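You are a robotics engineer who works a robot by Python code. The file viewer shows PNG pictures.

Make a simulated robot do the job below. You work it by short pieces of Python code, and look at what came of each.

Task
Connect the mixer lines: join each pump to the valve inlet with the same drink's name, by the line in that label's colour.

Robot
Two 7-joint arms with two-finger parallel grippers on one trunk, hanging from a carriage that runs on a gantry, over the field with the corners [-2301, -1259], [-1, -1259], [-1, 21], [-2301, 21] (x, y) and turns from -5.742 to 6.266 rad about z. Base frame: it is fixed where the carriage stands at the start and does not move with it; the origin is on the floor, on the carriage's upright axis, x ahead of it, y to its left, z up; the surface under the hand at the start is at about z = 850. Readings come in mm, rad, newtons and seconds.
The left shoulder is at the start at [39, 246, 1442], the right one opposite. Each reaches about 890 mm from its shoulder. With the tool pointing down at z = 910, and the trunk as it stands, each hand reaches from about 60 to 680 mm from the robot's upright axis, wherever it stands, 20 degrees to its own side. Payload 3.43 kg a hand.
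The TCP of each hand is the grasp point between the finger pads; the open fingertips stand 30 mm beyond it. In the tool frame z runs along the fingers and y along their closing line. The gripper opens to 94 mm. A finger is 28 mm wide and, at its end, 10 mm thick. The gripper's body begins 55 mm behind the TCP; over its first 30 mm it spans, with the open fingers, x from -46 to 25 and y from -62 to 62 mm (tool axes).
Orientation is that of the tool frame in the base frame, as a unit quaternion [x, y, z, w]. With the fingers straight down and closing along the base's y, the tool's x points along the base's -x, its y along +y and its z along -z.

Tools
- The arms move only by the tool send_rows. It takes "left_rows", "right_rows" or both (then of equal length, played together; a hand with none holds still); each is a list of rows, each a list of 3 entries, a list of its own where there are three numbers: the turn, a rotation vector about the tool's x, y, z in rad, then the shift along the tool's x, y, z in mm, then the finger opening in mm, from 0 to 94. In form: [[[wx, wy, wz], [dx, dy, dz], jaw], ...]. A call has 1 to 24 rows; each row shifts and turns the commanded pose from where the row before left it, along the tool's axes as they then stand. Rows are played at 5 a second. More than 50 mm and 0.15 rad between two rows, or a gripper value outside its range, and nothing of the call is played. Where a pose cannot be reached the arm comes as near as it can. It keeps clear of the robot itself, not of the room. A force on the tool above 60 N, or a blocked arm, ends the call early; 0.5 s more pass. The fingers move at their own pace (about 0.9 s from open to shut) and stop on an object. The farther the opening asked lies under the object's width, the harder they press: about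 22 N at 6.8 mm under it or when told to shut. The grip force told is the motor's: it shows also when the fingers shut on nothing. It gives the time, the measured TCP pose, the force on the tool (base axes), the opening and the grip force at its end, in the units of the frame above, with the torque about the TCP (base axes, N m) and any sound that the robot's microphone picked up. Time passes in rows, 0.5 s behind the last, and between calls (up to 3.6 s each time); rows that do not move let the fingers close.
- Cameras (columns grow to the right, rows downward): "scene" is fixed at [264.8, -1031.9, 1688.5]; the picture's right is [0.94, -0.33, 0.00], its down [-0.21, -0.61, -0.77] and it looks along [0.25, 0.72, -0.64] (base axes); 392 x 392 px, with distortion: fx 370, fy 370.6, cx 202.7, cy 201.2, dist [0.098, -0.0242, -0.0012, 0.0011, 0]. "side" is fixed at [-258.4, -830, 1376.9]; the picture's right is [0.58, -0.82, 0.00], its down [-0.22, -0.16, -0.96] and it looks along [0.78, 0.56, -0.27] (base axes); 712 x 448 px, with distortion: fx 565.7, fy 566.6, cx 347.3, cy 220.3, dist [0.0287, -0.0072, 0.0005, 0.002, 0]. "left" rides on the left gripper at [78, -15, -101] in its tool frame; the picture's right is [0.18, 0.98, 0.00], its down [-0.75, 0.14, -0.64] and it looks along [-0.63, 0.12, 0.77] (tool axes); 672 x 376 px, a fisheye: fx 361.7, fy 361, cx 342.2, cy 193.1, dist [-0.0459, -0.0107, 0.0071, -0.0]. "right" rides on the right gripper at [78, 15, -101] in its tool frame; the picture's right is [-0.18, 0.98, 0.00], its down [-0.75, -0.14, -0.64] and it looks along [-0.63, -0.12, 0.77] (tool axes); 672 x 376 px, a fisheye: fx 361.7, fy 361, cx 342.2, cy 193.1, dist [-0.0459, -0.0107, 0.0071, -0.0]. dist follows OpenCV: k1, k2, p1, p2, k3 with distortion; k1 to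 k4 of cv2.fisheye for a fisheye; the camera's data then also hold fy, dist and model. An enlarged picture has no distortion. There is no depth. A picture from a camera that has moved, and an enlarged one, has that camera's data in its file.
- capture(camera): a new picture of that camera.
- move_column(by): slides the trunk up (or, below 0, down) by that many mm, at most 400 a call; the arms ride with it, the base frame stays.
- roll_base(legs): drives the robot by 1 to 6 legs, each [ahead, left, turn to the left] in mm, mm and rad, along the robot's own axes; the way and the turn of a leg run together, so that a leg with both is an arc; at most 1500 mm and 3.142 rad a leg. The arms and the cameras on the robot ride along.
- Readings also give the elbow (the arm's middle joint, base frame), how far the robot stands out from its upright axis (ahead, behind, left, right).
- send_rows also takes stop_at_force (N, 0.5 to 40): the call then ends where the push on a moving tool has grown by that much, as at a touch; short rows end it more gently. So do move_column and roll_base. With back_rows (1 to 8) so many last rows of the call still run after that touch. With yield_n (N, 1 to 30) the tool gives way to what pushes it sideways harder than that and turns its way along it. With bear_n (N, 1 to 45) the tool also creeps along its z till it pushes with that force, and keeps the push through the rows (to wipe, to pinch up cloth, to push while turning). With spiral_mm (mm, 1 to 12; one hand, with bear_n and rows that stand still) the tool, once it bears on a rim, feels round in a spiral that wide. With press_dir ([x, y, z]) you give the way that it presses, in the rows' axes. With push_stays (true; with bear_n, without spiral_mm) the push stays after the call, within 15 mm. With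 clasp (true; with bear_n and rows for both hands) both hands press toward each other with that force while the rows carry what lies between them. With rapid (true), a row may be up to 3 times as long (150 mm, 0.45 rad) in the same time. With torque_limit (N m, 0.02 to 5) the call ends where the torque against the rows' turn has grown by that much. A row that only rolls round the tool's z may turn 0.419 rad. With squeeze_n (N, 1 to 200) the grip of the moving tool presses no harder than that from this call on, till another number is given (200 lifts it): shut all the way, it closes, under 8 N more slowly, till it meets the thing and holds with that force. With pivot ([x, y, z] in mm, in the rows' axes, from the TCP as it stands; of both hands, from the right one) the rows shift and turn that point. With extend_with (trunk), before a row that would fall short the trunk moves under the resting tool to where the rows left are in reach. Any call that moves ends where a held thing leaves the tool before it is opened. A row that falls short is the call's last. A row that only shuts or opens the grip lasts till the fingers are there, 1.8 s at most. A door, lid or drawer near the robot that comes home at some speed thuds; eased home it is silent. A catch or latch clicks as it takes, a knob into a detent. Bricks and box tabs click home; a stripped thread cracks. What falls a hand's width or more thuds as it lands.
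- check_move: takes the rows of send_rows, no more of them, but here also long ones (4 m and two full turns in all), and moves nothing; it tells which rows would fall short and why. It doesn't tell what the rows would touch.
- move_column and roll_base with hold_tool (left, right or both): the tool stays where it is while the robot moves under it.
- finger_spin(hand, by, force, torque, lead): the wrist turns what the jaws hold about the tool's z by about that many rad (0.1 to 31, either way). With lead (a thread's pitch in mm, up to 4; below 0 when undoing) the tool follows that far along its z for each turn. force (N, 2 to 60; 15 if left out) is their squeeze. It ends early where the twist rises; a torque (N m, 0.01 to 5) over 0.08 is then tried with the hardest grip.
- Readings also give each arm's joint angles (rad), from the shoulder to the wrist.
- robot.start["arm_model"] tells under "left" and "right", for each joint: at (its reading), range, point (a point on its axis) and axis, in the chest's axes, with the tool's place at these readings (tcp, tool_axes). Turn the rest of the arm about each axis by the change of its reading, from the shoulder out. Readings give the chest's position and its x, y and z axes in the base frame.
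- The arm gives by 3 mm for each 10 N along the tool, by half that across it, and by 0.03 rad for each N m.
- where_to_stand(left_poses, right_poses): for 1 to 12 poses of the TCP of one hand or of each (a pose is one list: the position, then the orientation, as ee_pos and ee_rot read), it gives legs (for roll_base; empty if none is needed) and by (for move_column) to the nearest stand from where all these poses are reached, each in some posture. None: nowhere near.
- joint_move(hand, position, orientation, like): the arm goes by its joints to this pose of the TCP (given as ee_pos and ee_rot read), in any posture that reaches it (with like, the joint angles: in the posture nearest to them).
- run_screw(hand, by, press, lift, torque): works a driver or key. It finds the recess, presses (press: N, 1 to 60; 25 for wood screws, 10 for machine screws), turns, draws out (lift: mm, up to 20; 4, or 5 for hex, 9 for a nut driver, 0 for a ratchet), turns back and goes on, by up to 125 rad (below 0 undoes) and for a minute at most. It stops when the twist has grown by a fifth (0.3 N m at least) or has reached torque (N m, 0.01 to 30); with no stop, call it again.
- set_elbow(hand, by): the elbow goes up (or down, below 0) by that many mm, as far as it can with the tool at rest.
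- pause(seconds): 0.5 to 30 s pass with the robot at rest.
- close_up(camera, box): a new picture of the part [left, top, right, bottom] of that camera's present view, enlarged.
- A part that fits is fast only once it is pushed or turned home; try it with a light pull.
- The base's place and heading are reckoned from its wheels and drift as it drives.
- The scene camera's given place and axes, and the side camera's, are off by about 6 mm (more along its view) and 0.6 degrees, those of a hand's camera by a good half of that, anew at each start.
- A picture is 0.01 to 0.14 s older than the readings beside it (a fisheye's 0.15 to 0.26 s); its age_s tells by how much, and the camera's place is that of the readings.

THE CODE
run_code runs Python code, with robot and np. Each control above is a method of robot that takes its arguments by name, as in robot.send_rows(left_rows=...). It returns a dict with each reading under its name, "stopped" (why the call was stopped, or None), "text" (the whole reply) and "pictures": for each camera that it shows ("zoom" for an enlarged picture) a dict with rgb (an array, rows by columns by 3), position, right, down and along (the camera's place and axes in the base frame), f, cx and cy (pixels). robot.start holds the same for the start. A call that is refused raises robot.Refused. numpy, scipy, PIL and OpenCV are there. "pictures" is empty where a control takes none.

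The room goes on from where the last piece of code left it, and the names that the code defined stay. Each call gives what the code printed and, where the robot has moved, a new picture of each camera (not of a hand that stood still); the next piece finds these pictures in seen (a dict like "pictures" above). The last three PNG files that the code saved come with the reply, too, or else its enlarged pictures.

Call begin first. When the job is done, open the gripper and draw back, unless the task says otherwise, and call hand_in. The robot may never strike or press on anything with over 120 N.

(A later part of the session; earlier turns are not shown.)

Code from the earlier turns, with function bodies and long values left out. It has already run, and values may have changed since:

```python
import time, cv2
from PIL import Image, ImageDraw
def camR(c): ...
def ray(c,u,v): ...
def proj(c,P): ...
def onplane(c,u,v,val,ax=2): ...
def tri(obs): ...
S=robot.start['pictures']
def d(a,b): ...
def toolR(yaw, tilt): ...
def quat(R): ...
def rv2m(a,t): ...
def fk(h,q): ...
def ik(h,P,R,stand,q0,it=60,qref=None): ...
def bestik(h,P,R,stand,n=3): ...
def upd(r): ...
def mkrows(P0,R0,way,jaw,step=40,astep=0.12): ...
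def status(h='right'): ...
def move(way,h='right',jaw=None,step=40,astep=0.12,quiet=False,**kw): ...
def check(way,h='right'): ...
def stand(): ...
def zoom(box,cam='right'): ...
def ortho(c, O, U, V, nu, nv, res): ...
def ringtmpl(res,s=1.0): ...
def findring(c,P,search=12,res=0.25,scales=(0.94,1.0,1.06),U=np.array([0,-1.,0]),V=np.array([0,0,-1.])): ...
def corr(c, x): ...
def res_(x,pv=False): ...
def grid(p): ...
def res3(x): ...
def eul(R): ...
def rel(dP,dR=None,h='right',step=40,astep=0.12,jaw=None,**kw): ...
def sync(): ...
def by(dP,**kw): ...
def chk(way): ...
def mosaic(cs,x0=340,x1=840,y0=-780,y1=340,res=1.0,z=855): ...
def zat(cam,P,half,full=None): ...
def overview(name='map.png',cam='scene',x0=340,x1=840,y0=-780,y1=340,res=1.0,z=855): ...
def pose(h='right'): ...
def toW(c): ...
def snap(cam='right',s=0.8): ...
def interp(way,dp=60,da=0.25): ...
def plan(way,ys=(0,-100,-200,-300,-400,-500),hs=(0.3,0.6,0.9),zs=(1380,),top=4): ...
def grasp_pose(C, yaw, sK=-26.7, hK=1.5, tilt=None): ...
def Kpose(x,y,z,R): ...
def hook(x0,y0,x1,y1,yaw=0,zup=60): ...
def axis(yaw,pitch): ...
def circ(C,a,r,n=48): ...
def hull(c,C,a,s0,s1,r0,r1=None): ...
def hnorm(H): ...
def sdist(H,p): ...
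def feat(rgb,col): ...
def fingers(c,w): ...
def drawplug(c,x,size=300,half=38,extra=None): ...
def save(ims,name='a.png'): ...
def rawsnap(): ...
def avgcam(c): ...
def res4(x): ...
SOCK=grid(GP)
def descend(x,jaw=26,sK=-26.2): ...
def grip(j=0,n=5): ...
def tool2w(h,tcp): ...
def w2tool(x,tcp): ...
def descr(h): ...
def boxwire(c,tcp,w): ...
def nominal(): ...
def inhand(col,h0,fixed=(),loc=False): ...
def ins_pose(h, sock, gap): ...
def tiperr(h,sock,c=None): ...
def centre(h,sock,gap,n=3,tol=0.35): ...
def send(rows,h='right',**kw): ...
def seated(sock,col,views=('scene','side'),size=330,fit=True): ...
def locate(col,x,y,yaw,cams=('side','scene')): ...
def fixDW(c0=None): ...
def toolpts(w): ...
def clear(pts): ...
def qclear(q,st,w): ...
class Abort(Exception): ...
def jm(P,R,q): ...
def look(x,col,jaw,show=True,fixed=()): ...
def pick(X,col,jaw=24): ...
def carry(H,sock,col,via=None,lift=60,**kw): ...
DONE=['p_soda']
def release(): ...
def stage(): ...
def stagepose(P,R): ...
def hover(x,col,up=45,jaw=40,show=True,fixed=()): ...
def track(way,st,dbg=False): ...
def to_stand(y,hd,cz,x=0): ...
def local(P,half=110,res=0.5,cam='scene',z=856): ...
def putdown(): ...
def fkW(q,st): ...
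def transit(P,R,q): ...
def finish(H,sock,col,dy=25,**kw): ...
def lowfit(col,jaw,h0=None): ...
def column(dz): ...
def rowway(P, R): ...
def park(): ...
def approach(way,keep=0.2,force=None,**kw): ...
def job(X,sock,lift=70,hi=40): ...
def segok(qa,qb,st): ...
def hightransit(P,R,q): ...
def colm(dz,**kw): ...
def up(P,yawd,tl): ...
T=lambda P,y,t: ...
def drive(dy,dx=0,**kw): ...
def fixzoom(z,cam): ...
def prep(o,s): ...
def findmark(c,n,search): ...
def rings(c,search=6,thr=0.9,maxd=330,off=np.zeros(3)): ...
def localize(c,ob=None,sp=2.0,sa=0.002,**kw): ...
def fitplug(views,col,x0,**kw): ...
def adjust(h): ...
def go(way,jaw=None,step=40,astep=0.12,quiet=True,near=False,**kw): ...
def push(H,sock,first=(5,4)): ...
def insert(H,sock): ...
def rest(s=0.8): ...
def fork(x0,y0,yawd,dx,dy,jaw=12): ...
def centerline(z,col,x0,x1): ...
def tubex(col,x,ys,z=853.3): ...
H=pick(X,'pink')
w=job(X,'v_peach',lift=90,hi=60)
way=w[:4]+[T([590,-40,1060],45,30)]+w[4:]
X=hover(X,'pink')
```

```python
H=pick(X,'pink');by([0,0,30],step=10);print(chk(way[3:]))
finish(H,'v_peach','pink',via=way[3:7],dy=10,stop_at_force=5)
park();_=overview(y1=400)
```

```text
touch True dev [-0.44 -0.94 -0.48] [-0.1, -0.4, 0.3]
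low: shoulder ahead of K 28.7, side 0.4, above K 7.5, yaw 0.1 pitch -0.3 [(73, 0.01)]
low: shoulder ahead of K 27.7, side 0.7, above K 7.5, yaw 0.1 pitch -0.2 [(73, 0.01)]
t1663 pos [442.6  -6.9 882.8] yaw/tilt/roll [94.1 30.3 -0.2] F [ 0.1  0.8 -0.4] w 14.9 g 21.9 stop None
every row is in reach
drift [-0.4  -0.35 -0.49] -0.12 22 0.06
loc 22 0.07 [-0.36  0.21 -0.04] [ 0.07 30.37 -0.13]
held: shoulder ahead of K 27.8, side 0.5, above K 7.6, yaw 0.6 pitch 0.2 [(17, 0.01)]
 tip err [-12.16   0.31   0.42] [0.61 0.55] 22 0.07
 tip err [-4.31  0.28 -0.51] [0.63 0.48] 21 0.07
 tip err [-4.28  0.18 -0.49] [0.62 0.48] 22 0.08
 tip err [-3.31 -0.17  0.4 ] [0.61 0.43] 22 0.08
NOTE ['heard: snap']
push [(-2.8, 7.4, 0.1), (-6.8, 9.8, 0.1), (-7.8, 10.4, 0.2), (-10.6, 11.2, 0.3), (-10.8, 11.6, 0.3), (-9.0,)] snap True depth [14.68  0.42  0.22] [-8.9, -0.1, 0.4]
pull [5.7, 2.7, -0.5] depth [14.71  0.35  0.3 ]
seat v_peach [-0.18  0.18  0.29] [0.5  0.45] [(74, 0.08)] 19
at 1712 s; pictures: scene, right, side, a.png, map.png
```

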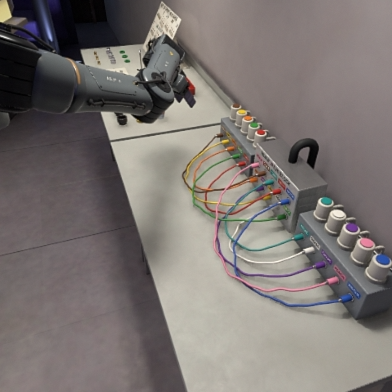

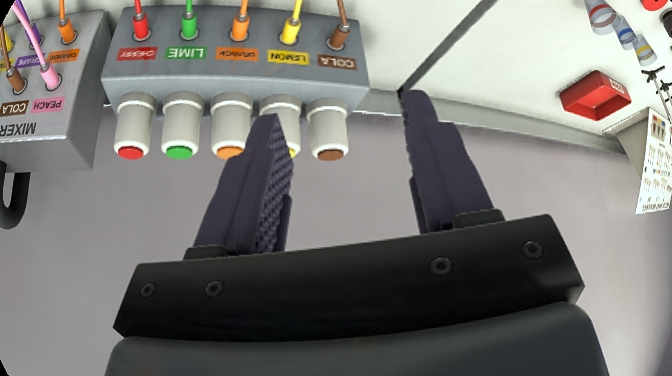

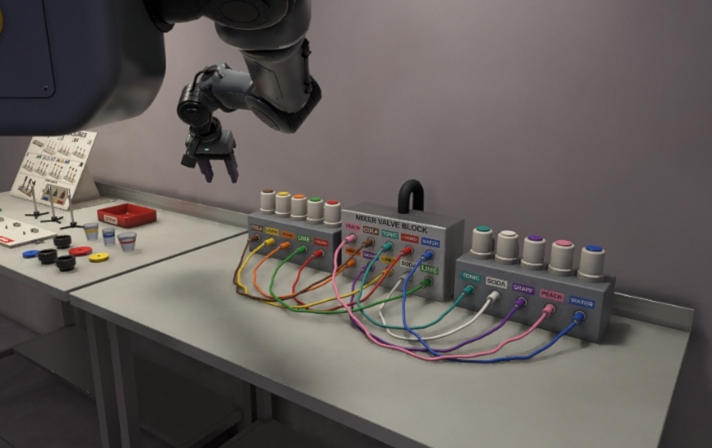

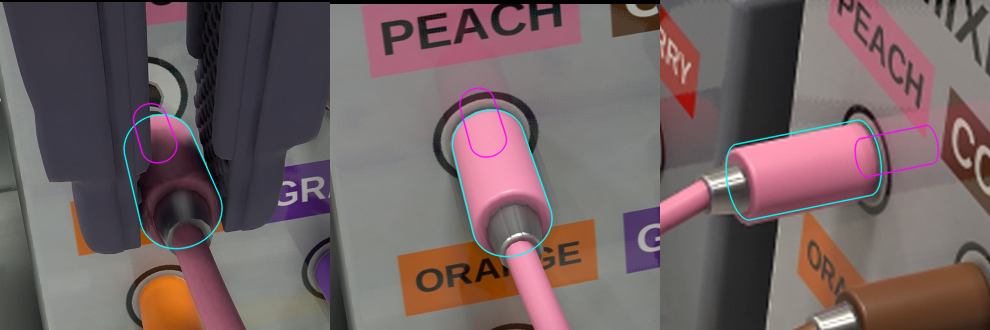

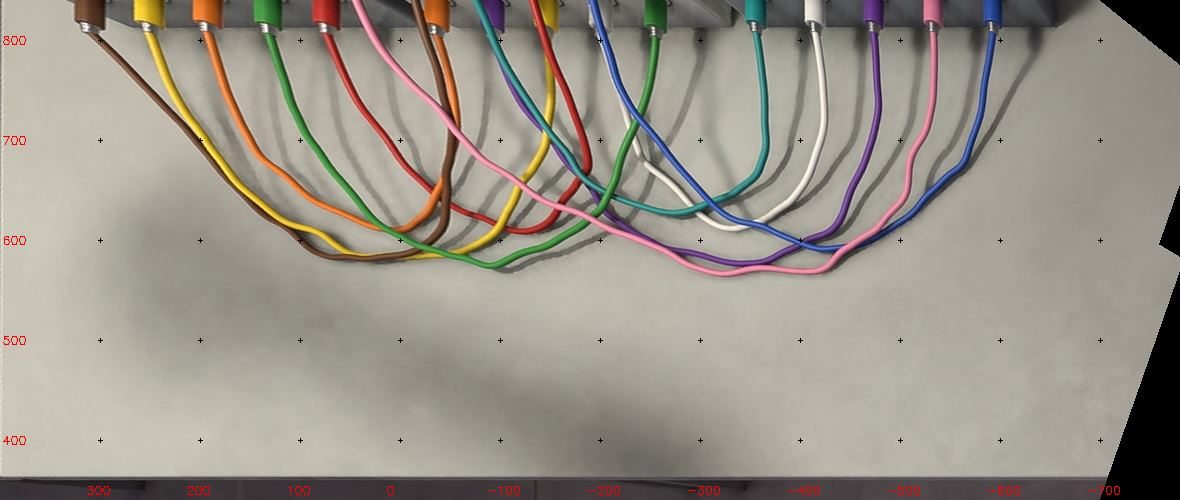

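```python
grip(94,5);by([-50,0,20]);rest(5);status()
CN=dict(cola='brown',lemon='yellow',orange='orange',lime='green',cherry='red',tonic='teal',soda='white',grape='purple',peach='pink',water='blue')
tiles=[]
for n in SOCK:
    col=CN[n[2:]];x=np.r_[SOCK[n]-[14,0,0],0,0];V=[zat('scene',x[:3],42),zat('side',x[:3],42)]
    x1,q=fitplug(V,col,x,prior=(9,1.5,1.5,.06,.06),ranges=(3,2,1,0.6));print(n,col,(x1[:3]-x[:3]).round(1),np.degrees(x1[3:]).round(1),q)
    t=drawplug(V[0],x,210,40);cv2.putText(t,n,(3,204),0,0.5,(255,255,255),1);tiles.append(t)
Image.fromarray(np.vstack([np.hstack(tiles[i:i+5]) for i in range(0,20,5)])).save('seats.png')
zz=robot.close_up(camera='side',box=[235,170,635,375])['pictures']['zoom']['rgb'];Image.fromarray(zz).save('final.png')
now=robot.capture(camera='side')['pictures']['side']['rgb']
Image.fromarray(np.hstack([cv2.resize(a[135:300,0:200],(500,412),interpolation=cv2.INTER_CUBIC) for a in (S['side']['rgb'],now)])).save('other.png')
```

```text
t1720 pos [ 570.7  154.6 1150.5] yaw/tilt/roll [28.6 35.2 -0.4] F [ 0.6  0.  -0.9] w 93.8 g 0.1 stop None
p_cherry red [-1.5 -0.5 -0. ] [ 1.9 -1.2] [(76, 0.13), (75, 0.11)]
p_lime green [-1.6 -1.  -0.2] [ 2.3 -0.7] [(76, 0.13), (76, 0.06)]
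p_orange orange [-0.6 -0.5  0.2] [ 2.  -1.7] [(77, 0.08), (76, 0.08)]
p_lemon yellow [-0.6 -0.8 -0.1] [ 1.9 -0.8] [(77, 0.1), (76, 0.09)]
p_cola brown [-1.2 -0.7  0.3] [ 2.7 -1.8] [(77, 0.19), (76, 0.09)]
p_tonic teal [ 0.1  0.1 -0.5] [ 1.  -0.7] [(76, 0.08), (75, 0.05)]
p_soda white [ 1.3 -0.5 -0. ] [-2.6  3.5] [(71, 0.1), (70, 0.14)]
p_grape purple [-0.5  0.2 -0.2] [ 0.1 -1.1] [(77, 0.01), (75, 0.03)]
p_peach pink [ 0.4  0.4 -0.7] [-0.6  1. ] [(76, 0.09), (75, 0.08)]
p_water blue [ 0.3  0.  -0.8] [0.5 0.1] [(77, 0.04), (74, 0.06)]
v_peach pink [-0.7 -0.4 -0.2] [ 1.  -0.3] [(77, 0.07), (75, 0.11)]
v_cola brown [-0.8 -0.2 -0.4] [ 1.4 -0.3] [(67, 0.15), (76, 0.04)]
v_tonic teal [-0.  -0.1 -0.3] [ 1.5 -0.6] [(77, 0.08), (75, 0.05)]
v_cherry red [-0.2 -0.  -0.2] [ 1.5 -1.3] [(77, 0.07), (75, 0.12)]
v_water blue [ 0.1 -0.  -0.6] [ 1.3 -0.1] [(77, 0.07), (75, 0.05)]
v_orange orange [-0.4 -0.4  0.5] [ 2.  -2.8] [(69, 0.09), (67, 0.11)]
v_grape purple [-0.8 -0.1 -0.3] [ 1.8 -1. ] [(58, 0.07), (55, 0.05)]
v_lemon yellow [-0.3  0.  -0. ] [ 0.9 -1.2] [(55, 0.05), (61, 0.04)]
v_soda white [ 0.5 -0.9  0.8] [-3.  2.] [(70, 0.05), (59, 0.12)]
v_lime green [-0.9  0.  -0.3] [ 1.3 -1.4] [(77, 0.1), (75, 0.12)]
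at 1720 s; pictures: scene, right, side, seats.png, final.png, other.png
```

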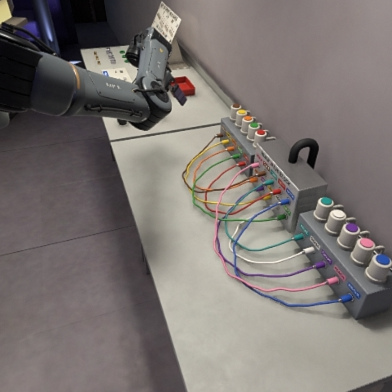

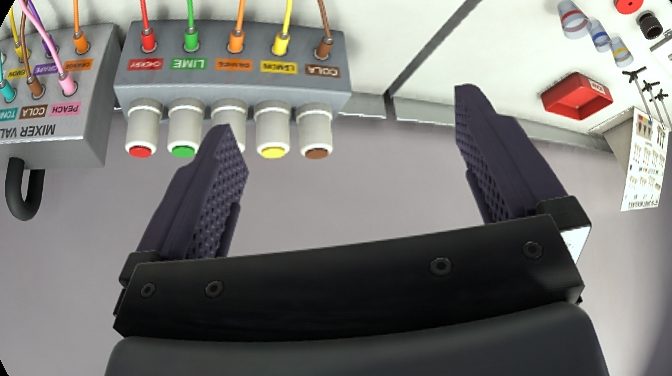

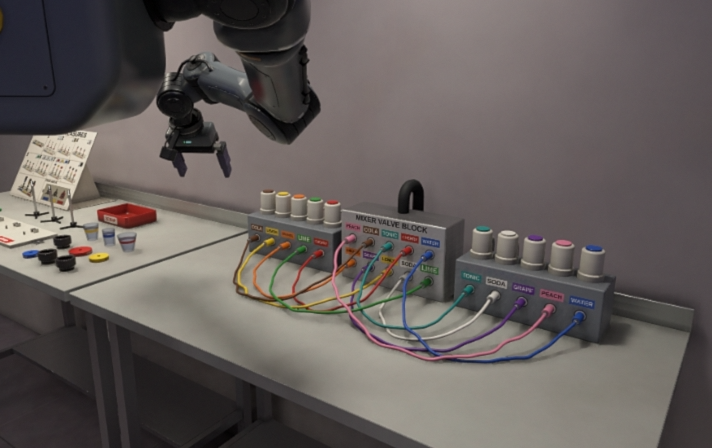

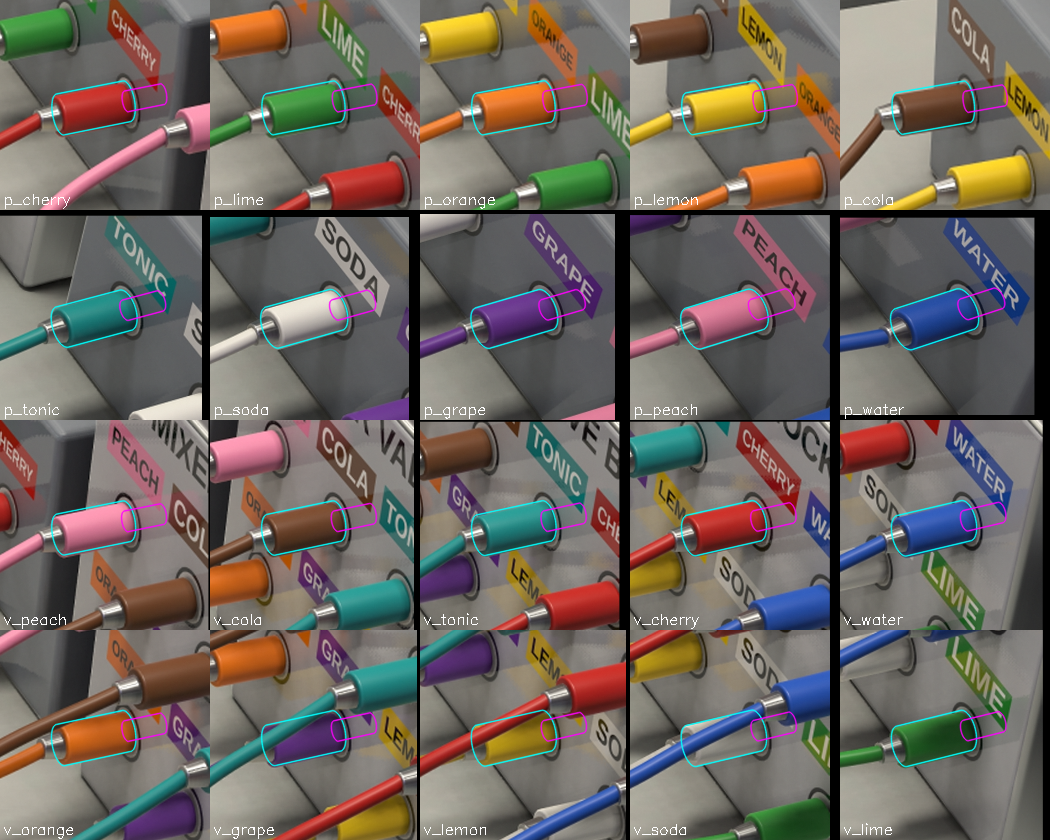

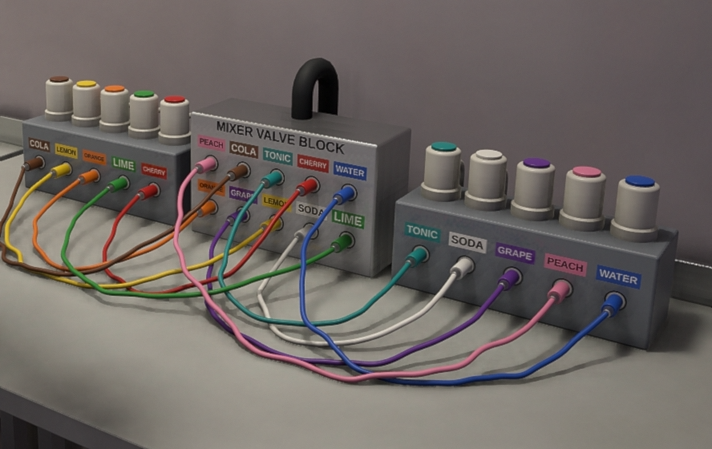

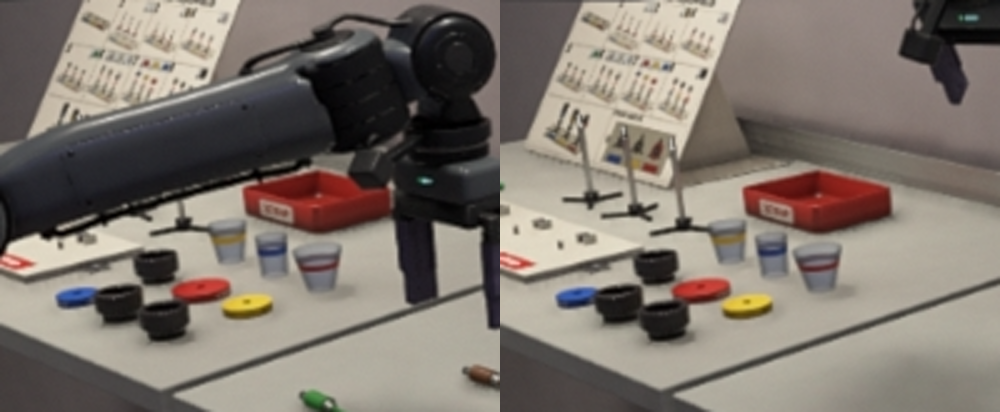

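Request:
hand_in()

```text
Handed in.
```

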